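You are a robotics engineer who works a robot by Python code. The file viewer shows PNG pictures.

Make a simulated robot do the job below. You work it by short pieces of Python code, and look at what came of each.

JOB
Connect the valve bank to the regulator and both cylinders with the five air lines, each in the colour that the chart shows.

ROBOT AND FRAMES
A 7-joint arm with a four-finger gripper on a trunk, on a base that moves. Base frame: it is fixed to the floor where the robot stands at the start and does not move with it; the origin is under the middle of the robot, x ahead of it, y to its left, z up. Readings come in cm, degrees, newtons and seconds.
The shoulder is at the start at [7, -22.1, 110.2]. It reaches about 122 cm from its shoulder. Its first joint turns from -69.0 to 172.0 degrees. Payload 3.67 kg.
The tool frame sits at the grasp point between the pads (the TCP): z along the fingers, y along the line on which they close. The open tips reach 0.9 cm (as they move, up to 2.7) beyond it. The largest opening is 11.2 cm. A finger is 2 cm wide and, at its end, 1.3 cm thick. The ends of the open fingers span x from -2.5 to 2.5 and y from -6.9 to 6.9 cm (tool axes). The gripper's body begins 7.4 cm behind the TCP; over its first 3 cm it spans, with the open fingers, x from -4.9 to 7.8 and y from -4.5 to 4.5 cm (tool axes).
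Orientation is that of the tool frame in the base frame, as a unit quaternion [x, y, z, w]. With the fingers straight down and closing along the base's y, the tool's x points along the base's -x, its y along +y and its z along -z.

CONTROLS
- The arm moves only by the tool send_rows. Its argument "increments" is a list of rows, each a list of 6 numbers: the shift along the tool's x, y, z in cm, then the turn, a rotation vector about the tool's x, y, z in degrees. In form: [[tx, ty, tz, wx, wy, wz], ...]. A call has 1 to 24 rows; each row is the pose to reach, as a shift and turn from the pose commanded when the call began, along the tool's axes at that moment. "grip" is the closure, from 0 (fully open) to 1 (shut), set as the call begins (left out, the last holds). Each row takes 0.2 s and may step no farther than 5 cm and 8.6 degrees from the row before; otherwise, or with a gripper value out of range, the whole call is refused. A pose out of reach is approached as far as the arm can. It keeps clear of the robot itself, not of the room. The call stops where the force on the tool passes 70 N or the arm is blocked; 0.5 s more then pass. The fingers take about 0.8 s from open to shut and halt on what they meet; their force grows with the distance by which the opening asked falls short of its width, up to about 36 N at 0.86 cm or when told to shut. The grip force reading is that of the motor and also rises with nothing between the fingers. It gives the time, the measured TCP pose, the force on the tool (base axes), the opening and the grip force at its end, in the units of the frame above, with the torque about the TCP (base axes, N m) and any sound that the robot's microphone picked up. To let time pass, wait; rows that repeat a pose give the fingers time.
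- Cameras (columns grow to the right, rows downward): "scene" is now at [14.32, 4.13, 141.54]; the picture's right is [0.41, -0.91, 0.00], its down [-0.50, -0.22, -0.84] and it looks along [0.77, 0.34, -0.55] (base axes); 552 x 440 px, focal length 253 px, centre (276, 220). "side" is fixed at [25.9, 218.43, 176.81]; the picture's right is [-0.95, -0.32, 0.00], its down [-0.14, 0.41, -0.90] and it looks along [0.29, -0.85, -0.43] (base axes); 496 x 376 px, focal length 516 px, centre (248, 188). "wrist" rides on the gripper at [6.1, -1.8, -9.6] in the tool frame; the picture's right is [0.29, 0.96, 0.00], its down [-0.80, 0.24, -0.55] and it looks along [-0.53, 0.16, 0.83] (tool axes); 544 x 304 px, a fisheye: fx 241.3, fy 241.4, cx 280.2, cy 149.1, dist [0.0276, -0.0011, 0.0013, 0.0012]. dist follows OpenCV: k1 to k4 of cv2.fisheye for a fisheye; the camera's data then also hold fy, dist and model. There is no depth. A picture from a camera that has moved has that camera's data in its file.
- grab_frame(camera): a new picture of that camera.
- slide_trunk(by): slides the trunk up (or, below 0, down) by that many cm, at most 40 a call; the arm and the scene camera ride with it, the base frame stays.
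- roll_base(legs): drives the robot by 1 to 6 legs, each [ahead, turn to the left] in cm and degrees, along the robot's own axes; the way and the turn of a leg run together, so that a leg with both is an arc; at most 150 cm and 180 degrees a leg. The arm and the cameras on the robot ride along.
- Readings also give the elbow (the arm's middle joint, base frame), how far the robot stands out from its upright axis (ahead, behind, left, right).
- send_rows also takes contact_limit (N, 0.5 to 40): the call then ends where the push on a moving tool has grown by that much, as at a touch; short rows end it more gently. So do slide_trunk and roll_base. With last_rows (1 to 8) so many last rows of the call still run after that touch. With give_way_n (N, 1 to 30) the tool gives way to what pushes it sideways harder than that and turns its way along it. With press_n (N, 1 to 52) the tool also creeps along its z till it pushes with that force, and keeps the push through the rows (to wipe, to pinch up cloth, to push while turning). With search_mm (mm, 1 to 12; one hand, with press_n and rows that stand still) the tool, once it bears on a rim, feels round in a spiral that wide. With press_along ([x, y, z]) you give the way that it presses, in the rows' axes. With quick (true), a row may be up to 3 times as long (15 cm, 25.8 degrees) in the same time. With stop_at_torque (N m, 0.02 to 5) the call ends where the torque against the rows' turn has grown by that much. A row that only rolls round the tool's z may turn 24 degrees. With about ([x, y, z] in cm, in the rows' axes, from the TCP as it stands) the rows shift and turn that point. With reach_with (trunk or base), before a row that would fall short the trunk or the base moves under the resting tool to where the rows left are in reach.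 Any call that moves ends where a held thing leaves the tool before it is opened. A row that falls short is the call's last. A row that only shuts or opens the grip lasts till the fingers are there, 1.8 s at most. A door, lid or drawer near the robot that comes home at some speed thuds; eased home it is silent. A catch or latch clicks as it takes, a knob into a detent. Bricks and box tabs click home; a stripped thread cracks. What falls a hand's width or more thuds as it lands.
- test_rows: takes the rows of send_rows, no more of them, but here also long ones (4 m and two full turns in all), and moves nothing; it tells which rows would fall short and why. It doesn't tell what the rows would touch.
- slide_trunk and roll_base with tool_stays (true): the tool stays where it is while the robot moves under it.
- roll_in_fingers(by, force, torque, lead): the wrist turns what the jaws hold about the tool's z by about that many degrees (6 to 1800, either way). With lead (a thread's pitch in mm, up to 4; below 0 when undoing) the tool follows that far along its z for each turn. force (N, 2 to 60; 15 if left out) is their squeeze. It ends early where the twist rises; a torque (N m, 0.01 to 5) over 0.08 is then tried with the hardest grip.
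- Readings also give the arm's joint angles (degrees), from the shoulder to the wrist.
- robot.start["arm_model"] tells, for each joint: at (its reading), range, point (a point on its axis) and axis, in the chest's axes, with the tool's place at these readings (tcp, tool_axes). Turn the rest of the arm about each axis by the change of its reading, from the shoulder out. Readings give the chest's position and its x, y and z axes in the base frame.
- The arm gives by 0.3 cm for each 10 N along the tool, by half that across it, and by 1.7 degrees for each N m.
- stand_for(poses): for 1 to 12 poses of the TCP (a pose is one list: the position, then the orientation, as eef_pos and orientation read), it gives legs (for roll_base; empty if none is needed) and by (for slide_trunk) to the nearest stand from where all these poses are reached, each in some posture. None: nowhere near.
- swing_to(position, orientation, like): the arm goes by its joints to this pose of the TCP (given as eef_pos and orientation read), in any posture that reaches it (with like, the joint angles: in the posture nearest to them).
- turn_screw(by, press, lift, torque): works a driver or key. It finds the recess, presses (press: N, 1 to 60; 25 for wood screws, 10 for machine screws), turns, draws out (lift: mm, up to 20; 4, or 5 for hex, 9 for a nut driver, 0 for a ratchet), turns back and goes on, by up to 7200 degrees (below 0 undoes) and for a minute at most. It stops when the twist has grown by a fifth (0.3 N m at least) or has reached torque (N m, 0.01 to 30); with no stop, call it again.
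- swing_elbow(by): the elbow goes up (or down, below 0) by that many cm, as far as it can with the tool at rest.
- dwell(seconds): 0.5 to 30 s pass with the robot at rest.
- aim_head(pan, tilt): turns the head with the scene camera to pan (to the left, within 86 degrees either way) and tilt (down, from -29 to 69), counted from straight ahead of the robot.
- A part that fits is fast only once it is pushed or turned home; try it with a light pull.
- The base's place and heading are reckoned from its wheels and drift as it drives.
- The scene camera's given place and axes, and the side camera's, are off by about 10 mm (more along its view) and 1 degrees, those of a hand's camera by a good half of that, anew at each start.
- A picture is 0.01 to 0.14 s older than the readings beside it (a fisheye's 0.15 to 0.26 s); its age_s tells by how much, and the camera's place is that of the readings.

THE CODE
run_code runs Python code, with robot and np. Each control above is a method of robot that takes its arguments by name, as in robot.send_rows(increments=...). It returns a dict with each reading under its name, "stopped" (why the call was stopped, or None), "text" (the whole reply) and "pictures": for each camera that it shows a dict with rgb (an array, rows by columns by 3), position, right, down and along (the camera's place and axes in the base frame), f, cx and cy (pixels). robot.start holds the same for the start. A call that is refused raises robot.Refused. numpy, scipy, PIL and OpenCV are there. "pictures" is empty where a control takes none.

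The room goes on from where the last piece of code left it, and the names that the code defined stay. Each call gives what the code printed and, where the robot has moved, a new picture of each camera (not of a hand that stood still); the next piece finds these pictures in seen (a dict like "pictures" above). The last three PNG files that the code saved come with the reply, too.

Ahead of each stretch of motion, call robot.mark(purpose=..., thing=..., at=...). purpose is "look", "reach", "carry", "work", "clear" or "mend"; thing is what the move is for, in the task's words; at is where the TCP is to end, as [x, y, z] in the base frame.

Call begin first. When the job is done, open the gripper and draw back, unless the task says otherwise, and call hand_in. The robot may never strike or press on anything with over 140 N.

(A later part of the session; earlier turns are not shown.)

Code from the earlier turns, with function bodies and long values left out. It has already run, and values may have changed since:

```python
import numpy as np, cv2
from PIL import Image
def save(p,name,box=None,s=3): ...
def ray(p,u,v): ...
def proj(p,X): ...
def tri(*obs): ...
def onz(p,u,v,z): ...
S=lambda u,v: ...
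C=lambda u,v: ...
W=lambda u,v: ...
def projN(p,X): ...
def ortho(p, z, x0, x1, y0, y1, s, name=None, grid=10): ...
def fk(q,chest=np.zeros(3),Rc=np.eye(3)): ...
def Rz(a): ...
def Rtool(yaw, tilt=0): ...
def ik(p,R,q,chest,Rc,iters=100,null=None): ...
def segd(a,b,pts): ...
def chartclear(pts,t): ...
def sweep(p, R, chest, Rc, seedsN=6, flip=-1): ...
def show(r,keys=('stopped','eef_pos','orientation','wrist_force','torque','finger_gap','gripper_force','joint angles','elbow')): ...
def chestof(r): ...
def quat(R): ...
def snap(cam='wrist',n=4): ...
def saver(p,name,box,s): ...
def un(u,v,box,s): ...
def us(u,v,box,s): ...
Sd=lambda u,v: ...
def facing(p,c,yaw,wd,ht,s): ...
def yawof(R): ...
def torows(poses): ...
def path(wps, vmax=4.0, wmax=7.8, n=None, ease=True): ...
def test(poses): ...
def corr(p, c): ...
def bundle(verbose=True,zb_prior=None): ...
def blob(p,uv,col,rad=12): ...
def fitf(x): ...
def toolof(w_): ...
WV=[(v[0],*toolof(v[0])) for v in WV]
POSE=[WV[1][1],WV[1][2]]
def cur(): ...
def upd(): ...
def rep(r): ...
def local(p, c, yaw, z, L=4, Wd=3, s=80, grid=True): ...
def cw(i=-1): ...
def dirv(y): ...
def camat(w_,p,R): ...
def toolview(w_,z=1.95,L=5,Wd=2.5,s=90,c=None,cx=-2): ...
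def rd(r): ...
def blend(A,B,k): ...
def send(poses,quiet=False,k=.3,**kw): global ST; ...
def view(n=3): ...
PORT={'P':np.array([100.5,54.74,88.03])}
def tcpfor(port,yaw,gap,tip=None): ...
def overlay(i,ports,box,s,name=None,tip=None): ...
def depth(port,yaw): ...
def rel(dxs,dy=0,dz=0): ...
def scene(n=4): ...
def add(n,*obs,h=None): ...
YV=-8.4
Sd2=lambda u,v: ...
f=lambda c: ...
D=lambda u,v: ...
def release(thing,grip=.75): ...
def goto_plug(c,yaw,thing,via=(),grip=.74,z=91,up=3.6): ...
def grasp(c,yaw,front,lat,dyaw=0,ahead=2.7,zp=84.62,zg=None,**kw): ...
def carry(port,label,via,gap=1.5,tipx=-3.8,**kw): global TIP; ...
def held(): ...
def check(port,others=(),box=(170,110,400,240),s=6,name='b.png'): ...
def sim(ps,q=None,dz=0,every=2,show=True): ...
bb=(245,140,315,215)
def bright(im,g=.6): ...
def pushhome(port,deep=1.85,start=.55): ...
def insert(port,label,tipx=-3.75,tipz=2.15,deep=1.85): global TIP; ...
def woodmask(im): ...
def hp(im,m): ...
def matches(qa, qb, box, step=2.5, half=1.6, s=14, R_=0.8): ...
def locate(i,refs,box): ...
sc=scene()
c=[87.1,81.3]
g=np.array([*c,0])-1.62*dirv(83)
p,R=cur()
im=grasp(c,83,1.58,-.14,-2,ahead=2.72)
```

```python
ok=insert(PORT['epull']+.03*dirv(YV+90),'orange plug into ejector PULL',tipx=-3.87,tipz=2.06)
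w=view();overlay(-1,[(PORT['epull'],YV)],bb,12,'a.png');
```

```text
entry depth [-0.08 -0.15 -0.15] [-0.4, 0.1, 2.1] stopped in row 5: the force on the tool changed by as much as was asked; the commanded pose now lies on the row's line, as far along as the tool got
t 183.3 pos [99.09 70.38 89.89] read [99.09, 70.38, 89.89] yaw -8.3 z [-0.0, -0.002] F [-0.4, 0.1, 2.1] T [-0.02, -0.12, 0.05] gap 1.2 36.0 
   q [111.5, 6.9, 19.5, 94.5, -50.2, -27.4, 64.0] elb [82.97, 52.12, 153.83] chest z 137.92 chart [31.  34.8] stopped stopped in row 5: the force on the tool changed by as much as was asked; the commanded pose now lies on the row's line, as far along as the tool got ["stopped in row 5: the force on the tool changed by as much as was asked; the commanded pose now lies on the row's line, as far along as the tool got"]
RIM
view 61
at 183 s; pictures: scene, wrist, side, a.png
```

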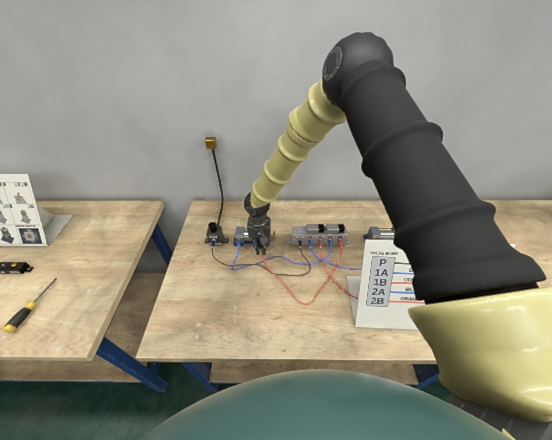

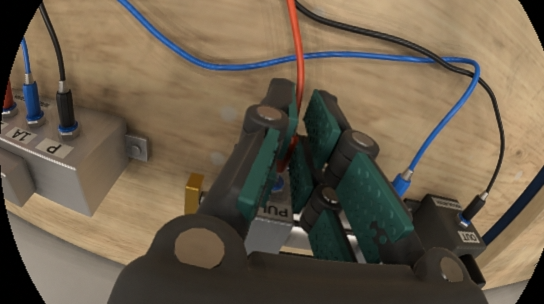

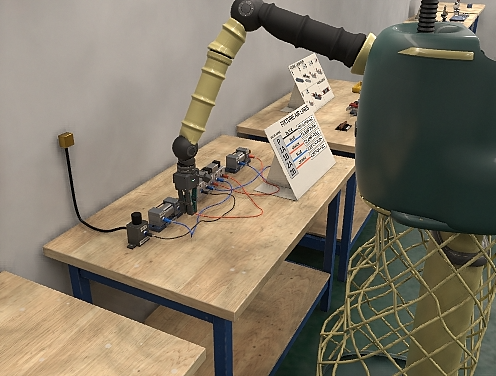

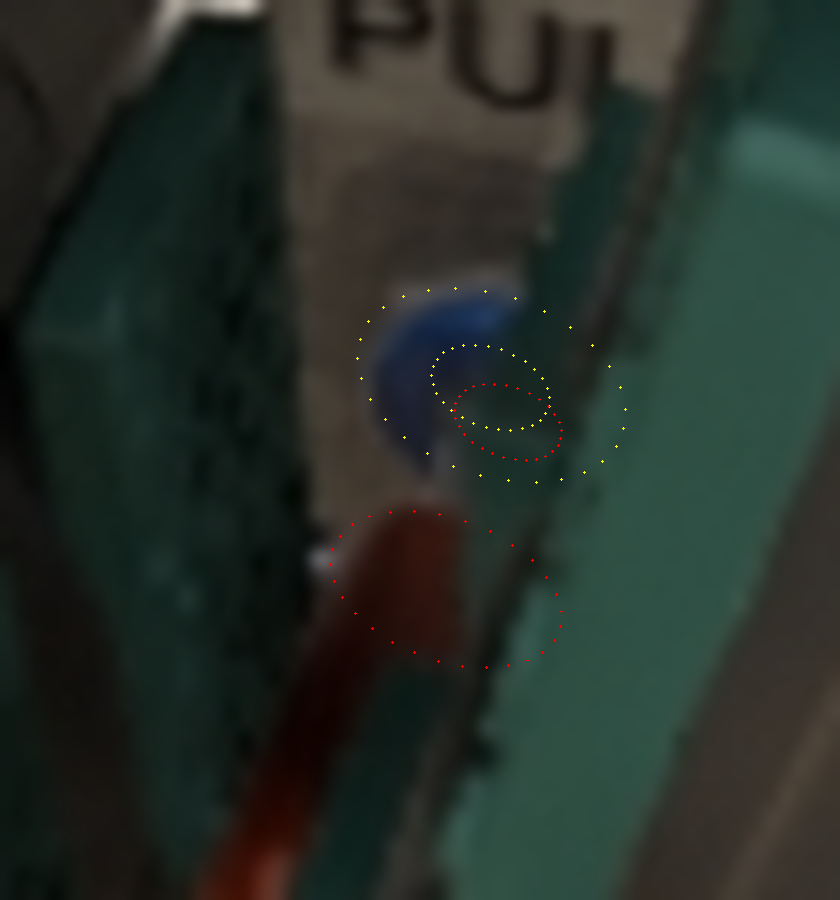

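```python
port=PORT['epull']+.03*dirv(YV+90)
POSE[:]=(tcpfor(port,YV,.08),Rtool(YV))
port=port+[0,0,.1]
ps=[(tcpfor(port,YV,g),Rtool(YV)) for g in(.02,-.16,-.35)]
r=send(ps,contact_limit=12,k=0);d=depth(port,YV);print(d)
if r['stopped'] is None and d[0]>0:
    POSE[:]=ps[-1];ok=pushhome(port)
w=view();overlay(-1,[(port,YV)],bb,12,'a.png');
```

```text
t 184.2 pos [99.54 70.47 90.14] read [99.35, 70.49, 90.05] yaw -8.4 z [0.0, 0.0] F [-5.5, -0.9, 0.4] T [-0.04, 0.12, -0.05] gap 1.2 35.8 
   q [111.3, 7.2, 19.9, 94.0, -49.7, -28.3, 63.5] elb [83.17, 51.88, 153.77] chest z 137.91 chart [31.1 35. ] stopped None []
[ 0.14 -0.04 -0.12]
t 186.1 pos [100.18  70.5   90.05] read [100.18, 70.5, 90.05] yaw -8.5 z [-0.014, 0.003] F [-20.6, 2.6, 2.4] T [0.04, 0.41, -0.03] gap 1.2 36.5 
   q [110.5, 8.1, 20.7, 92.3, -48.9, -29.7, 61.6] elb [83.53, 50.93, 153.06] chest z 137.89 chart [31.  35.5] stopped None ['heard: snap']
depth [ 0.95  0.11 -0.14]
t 187.1 pos [99.86 70.43 90.14] read [100.13, 70.38, 89.99] yaw -8.4 z [0.0, 0.0] F [7.0, -0.7, -1.7] T [0.02, 0.0, 0.04] gap 1.2 35.8 
   q [111.2, 7.3, 19.7, 93.4, -49.4, -27.7, 62.8] elb [83.39, 51.84, 153.45] chest z 137.86 chart [31.1 35.2] stopped None []
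pull: depth [ 0.95 -0.01 -0.14] force along 7.0
view 62
at 187 s; pictures: scene, wrist, side, a.png
```

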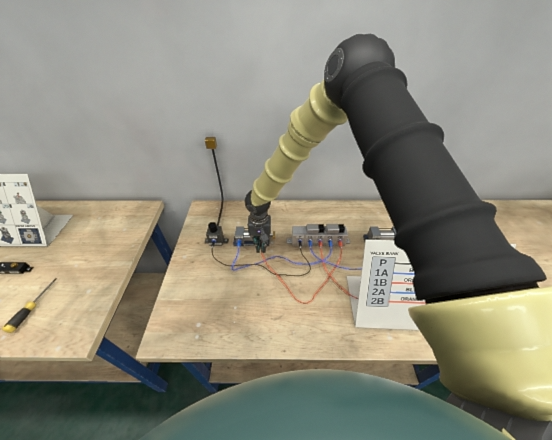

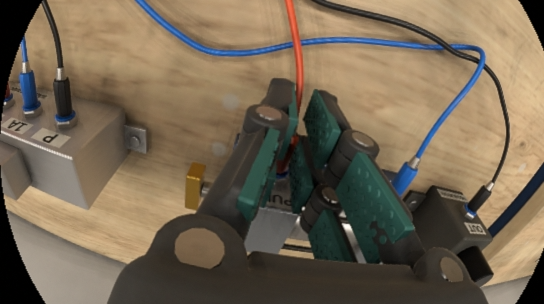

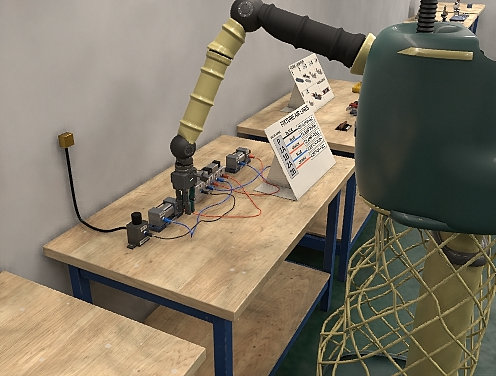

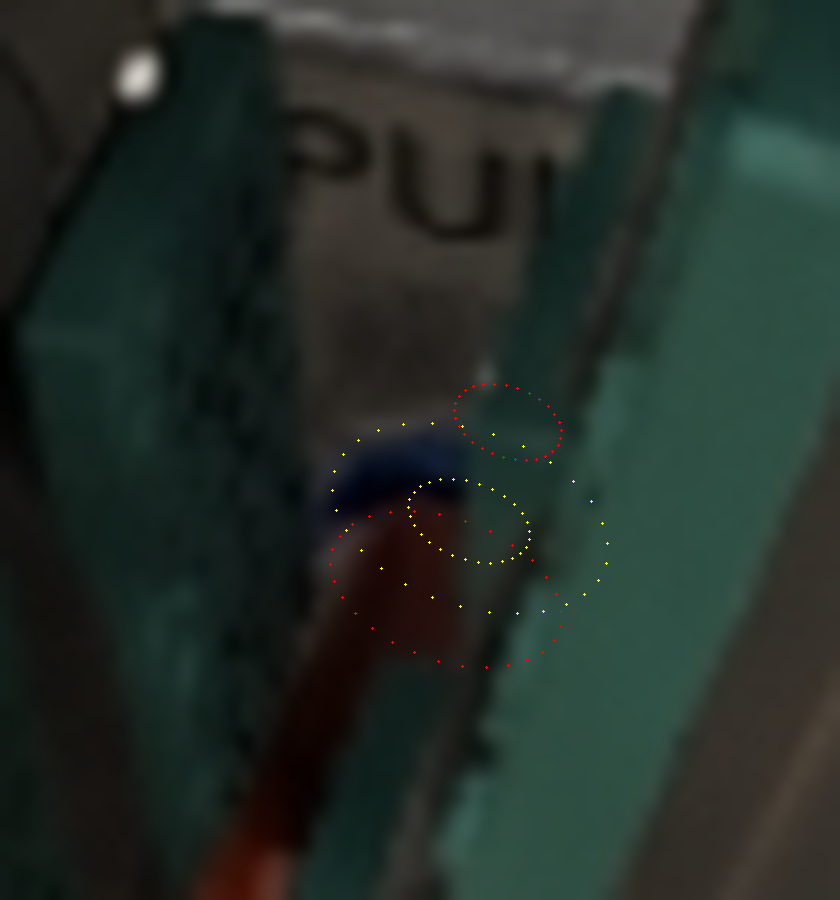

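```python
release('orange plug in ejector PULL',grip=.75)
robot.mark(purpose='clear',thing='the connected air lines',at=[82,68,108])
p,R=cur()
send(path([(p[0]-.3,p[1],p[2]+3,YV),(p[0]-1.5,p[1],p[2]+6.5,YV)],ease=False,vmax=2.4),quiet=True)
ps=path([(92,69.5,103,YV),(82,68,108,YV)]);send(ps+[ps[-1]],grip=0)
w=view();sc=scene(6);sd=snap('side',6)
save(sc,'a.png',(190,205,430,320),5.6)
save(sd,'b.png',(110,110,320,270),6)
saver(w,'c.png',(0,0,544,304),2.6)
```

```text
t 191.1 pos [ 81.96  67.95 108.01] read [81.87, 67.84, 108.02] yaw -8.5 z [0.001, -0.001] F [0.6, -0.3, 0.2] T [-0.03, -0.01, -0.01] gap 11.22 0.1 
   q [137.8, 6.1, 18.0, 126.1, -51.2, -21.5, 75.0] elb [71.06, 51.32, 173.9] chest z 138.06 chart [33.5 26.9] stopped None []
view 63
at 191 s; pictures: scene, wrist, side, a.png, b.png, c.png
```

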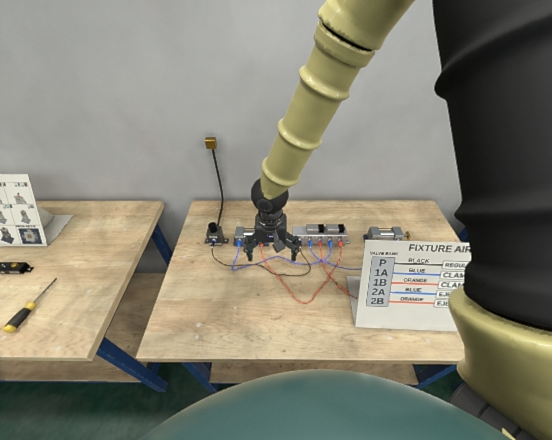

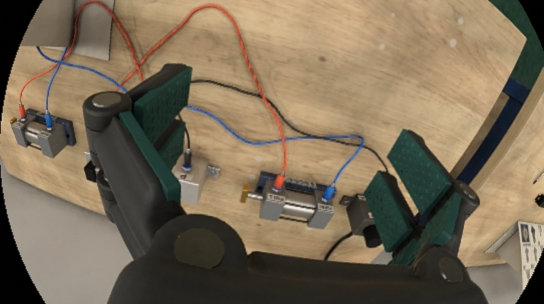

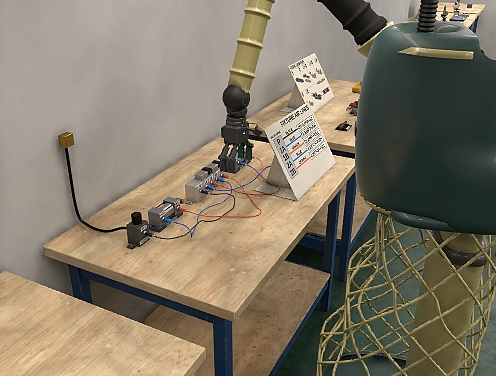

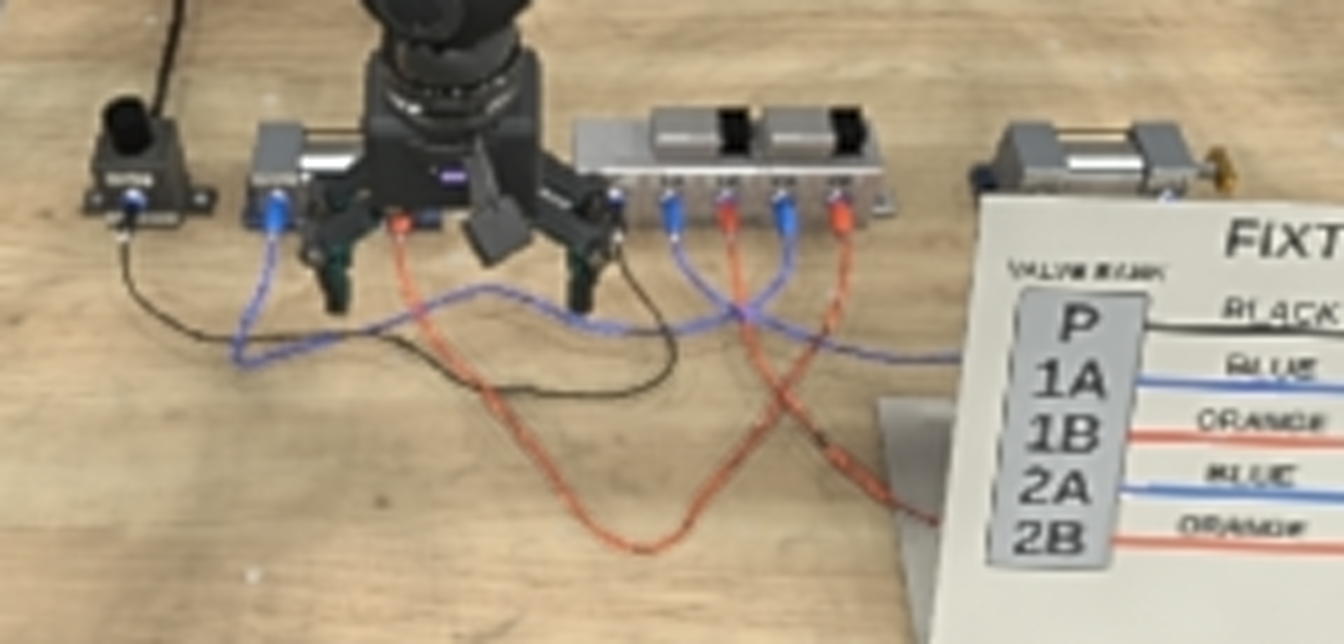

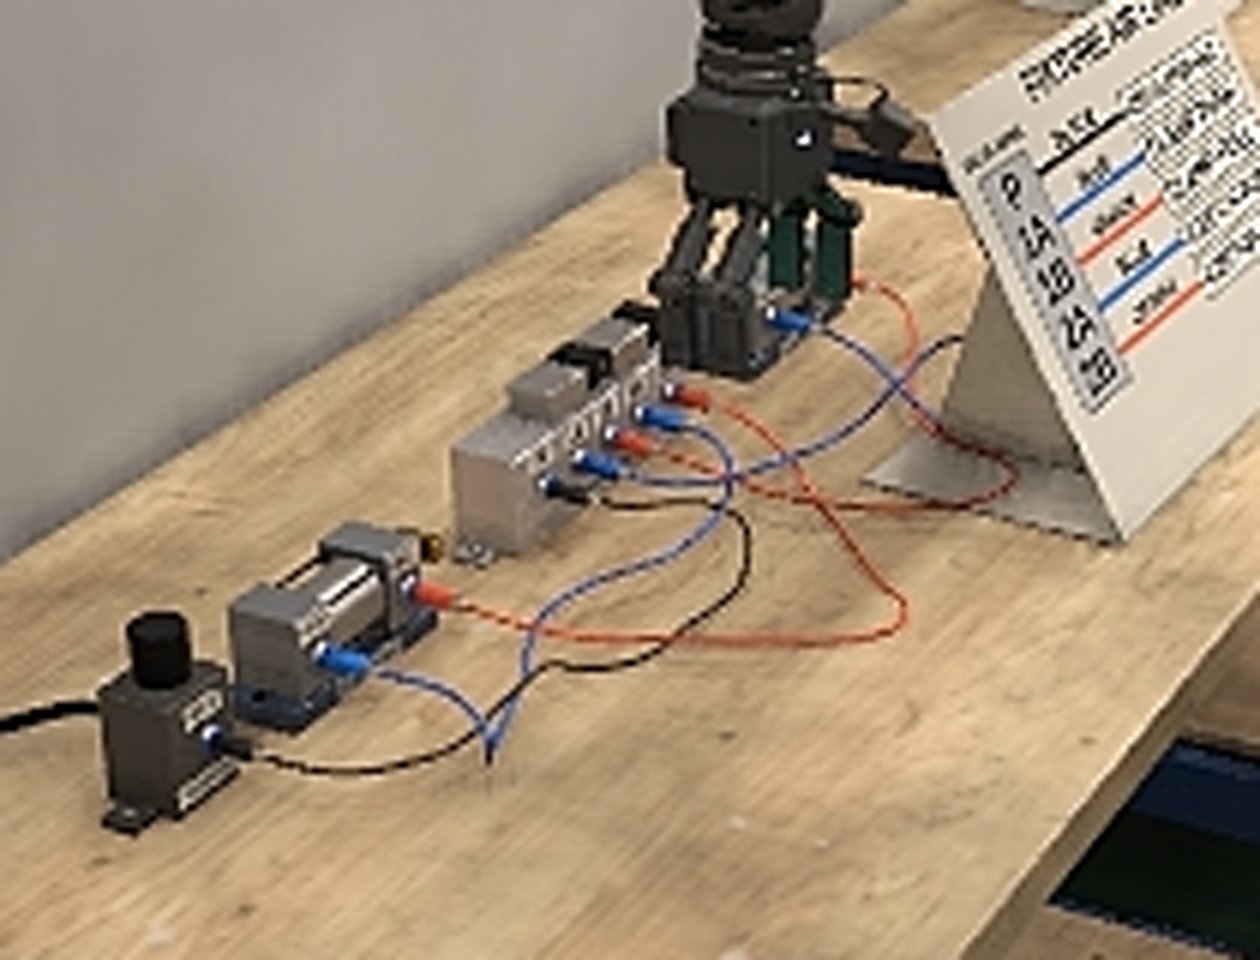

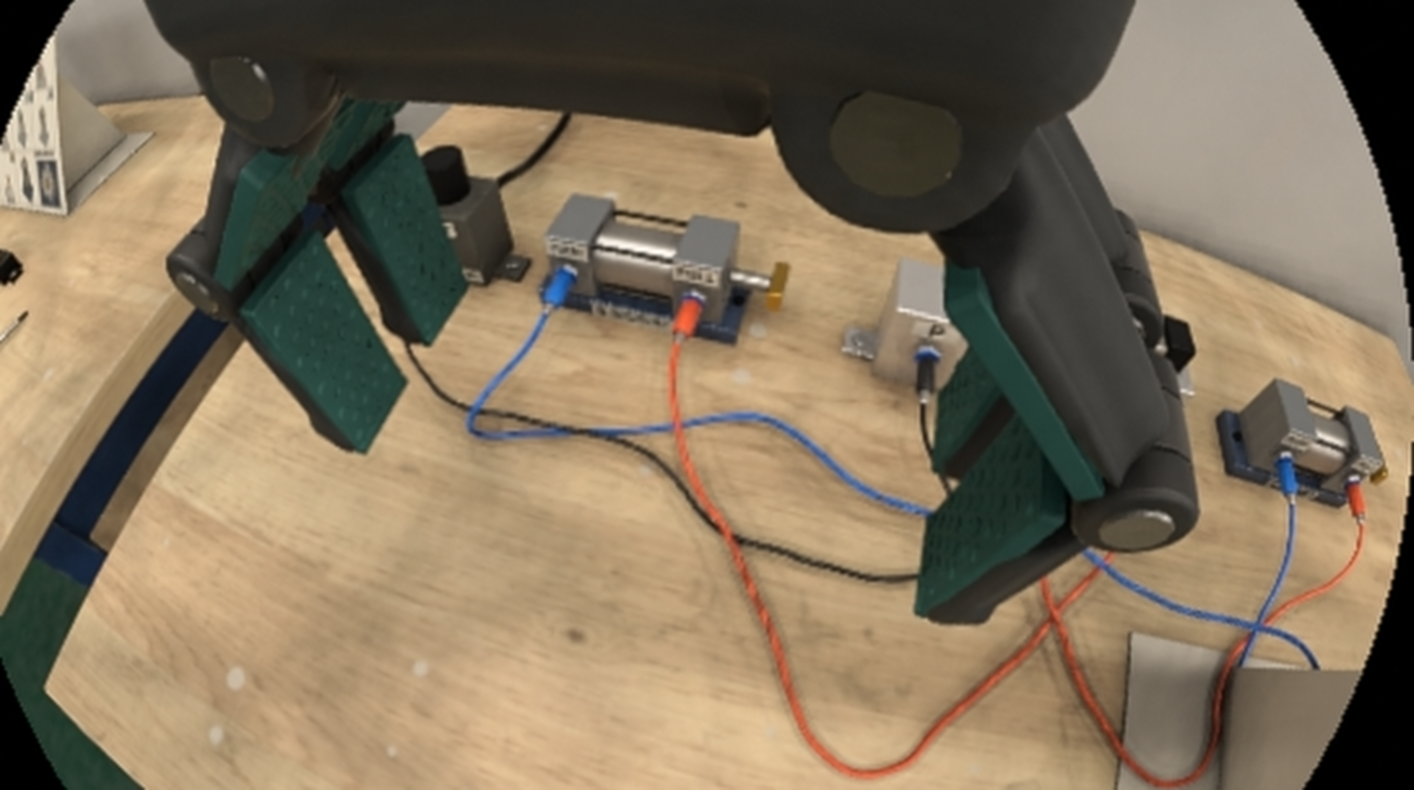

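Request:
hand_in()

```text
Handed in.
```

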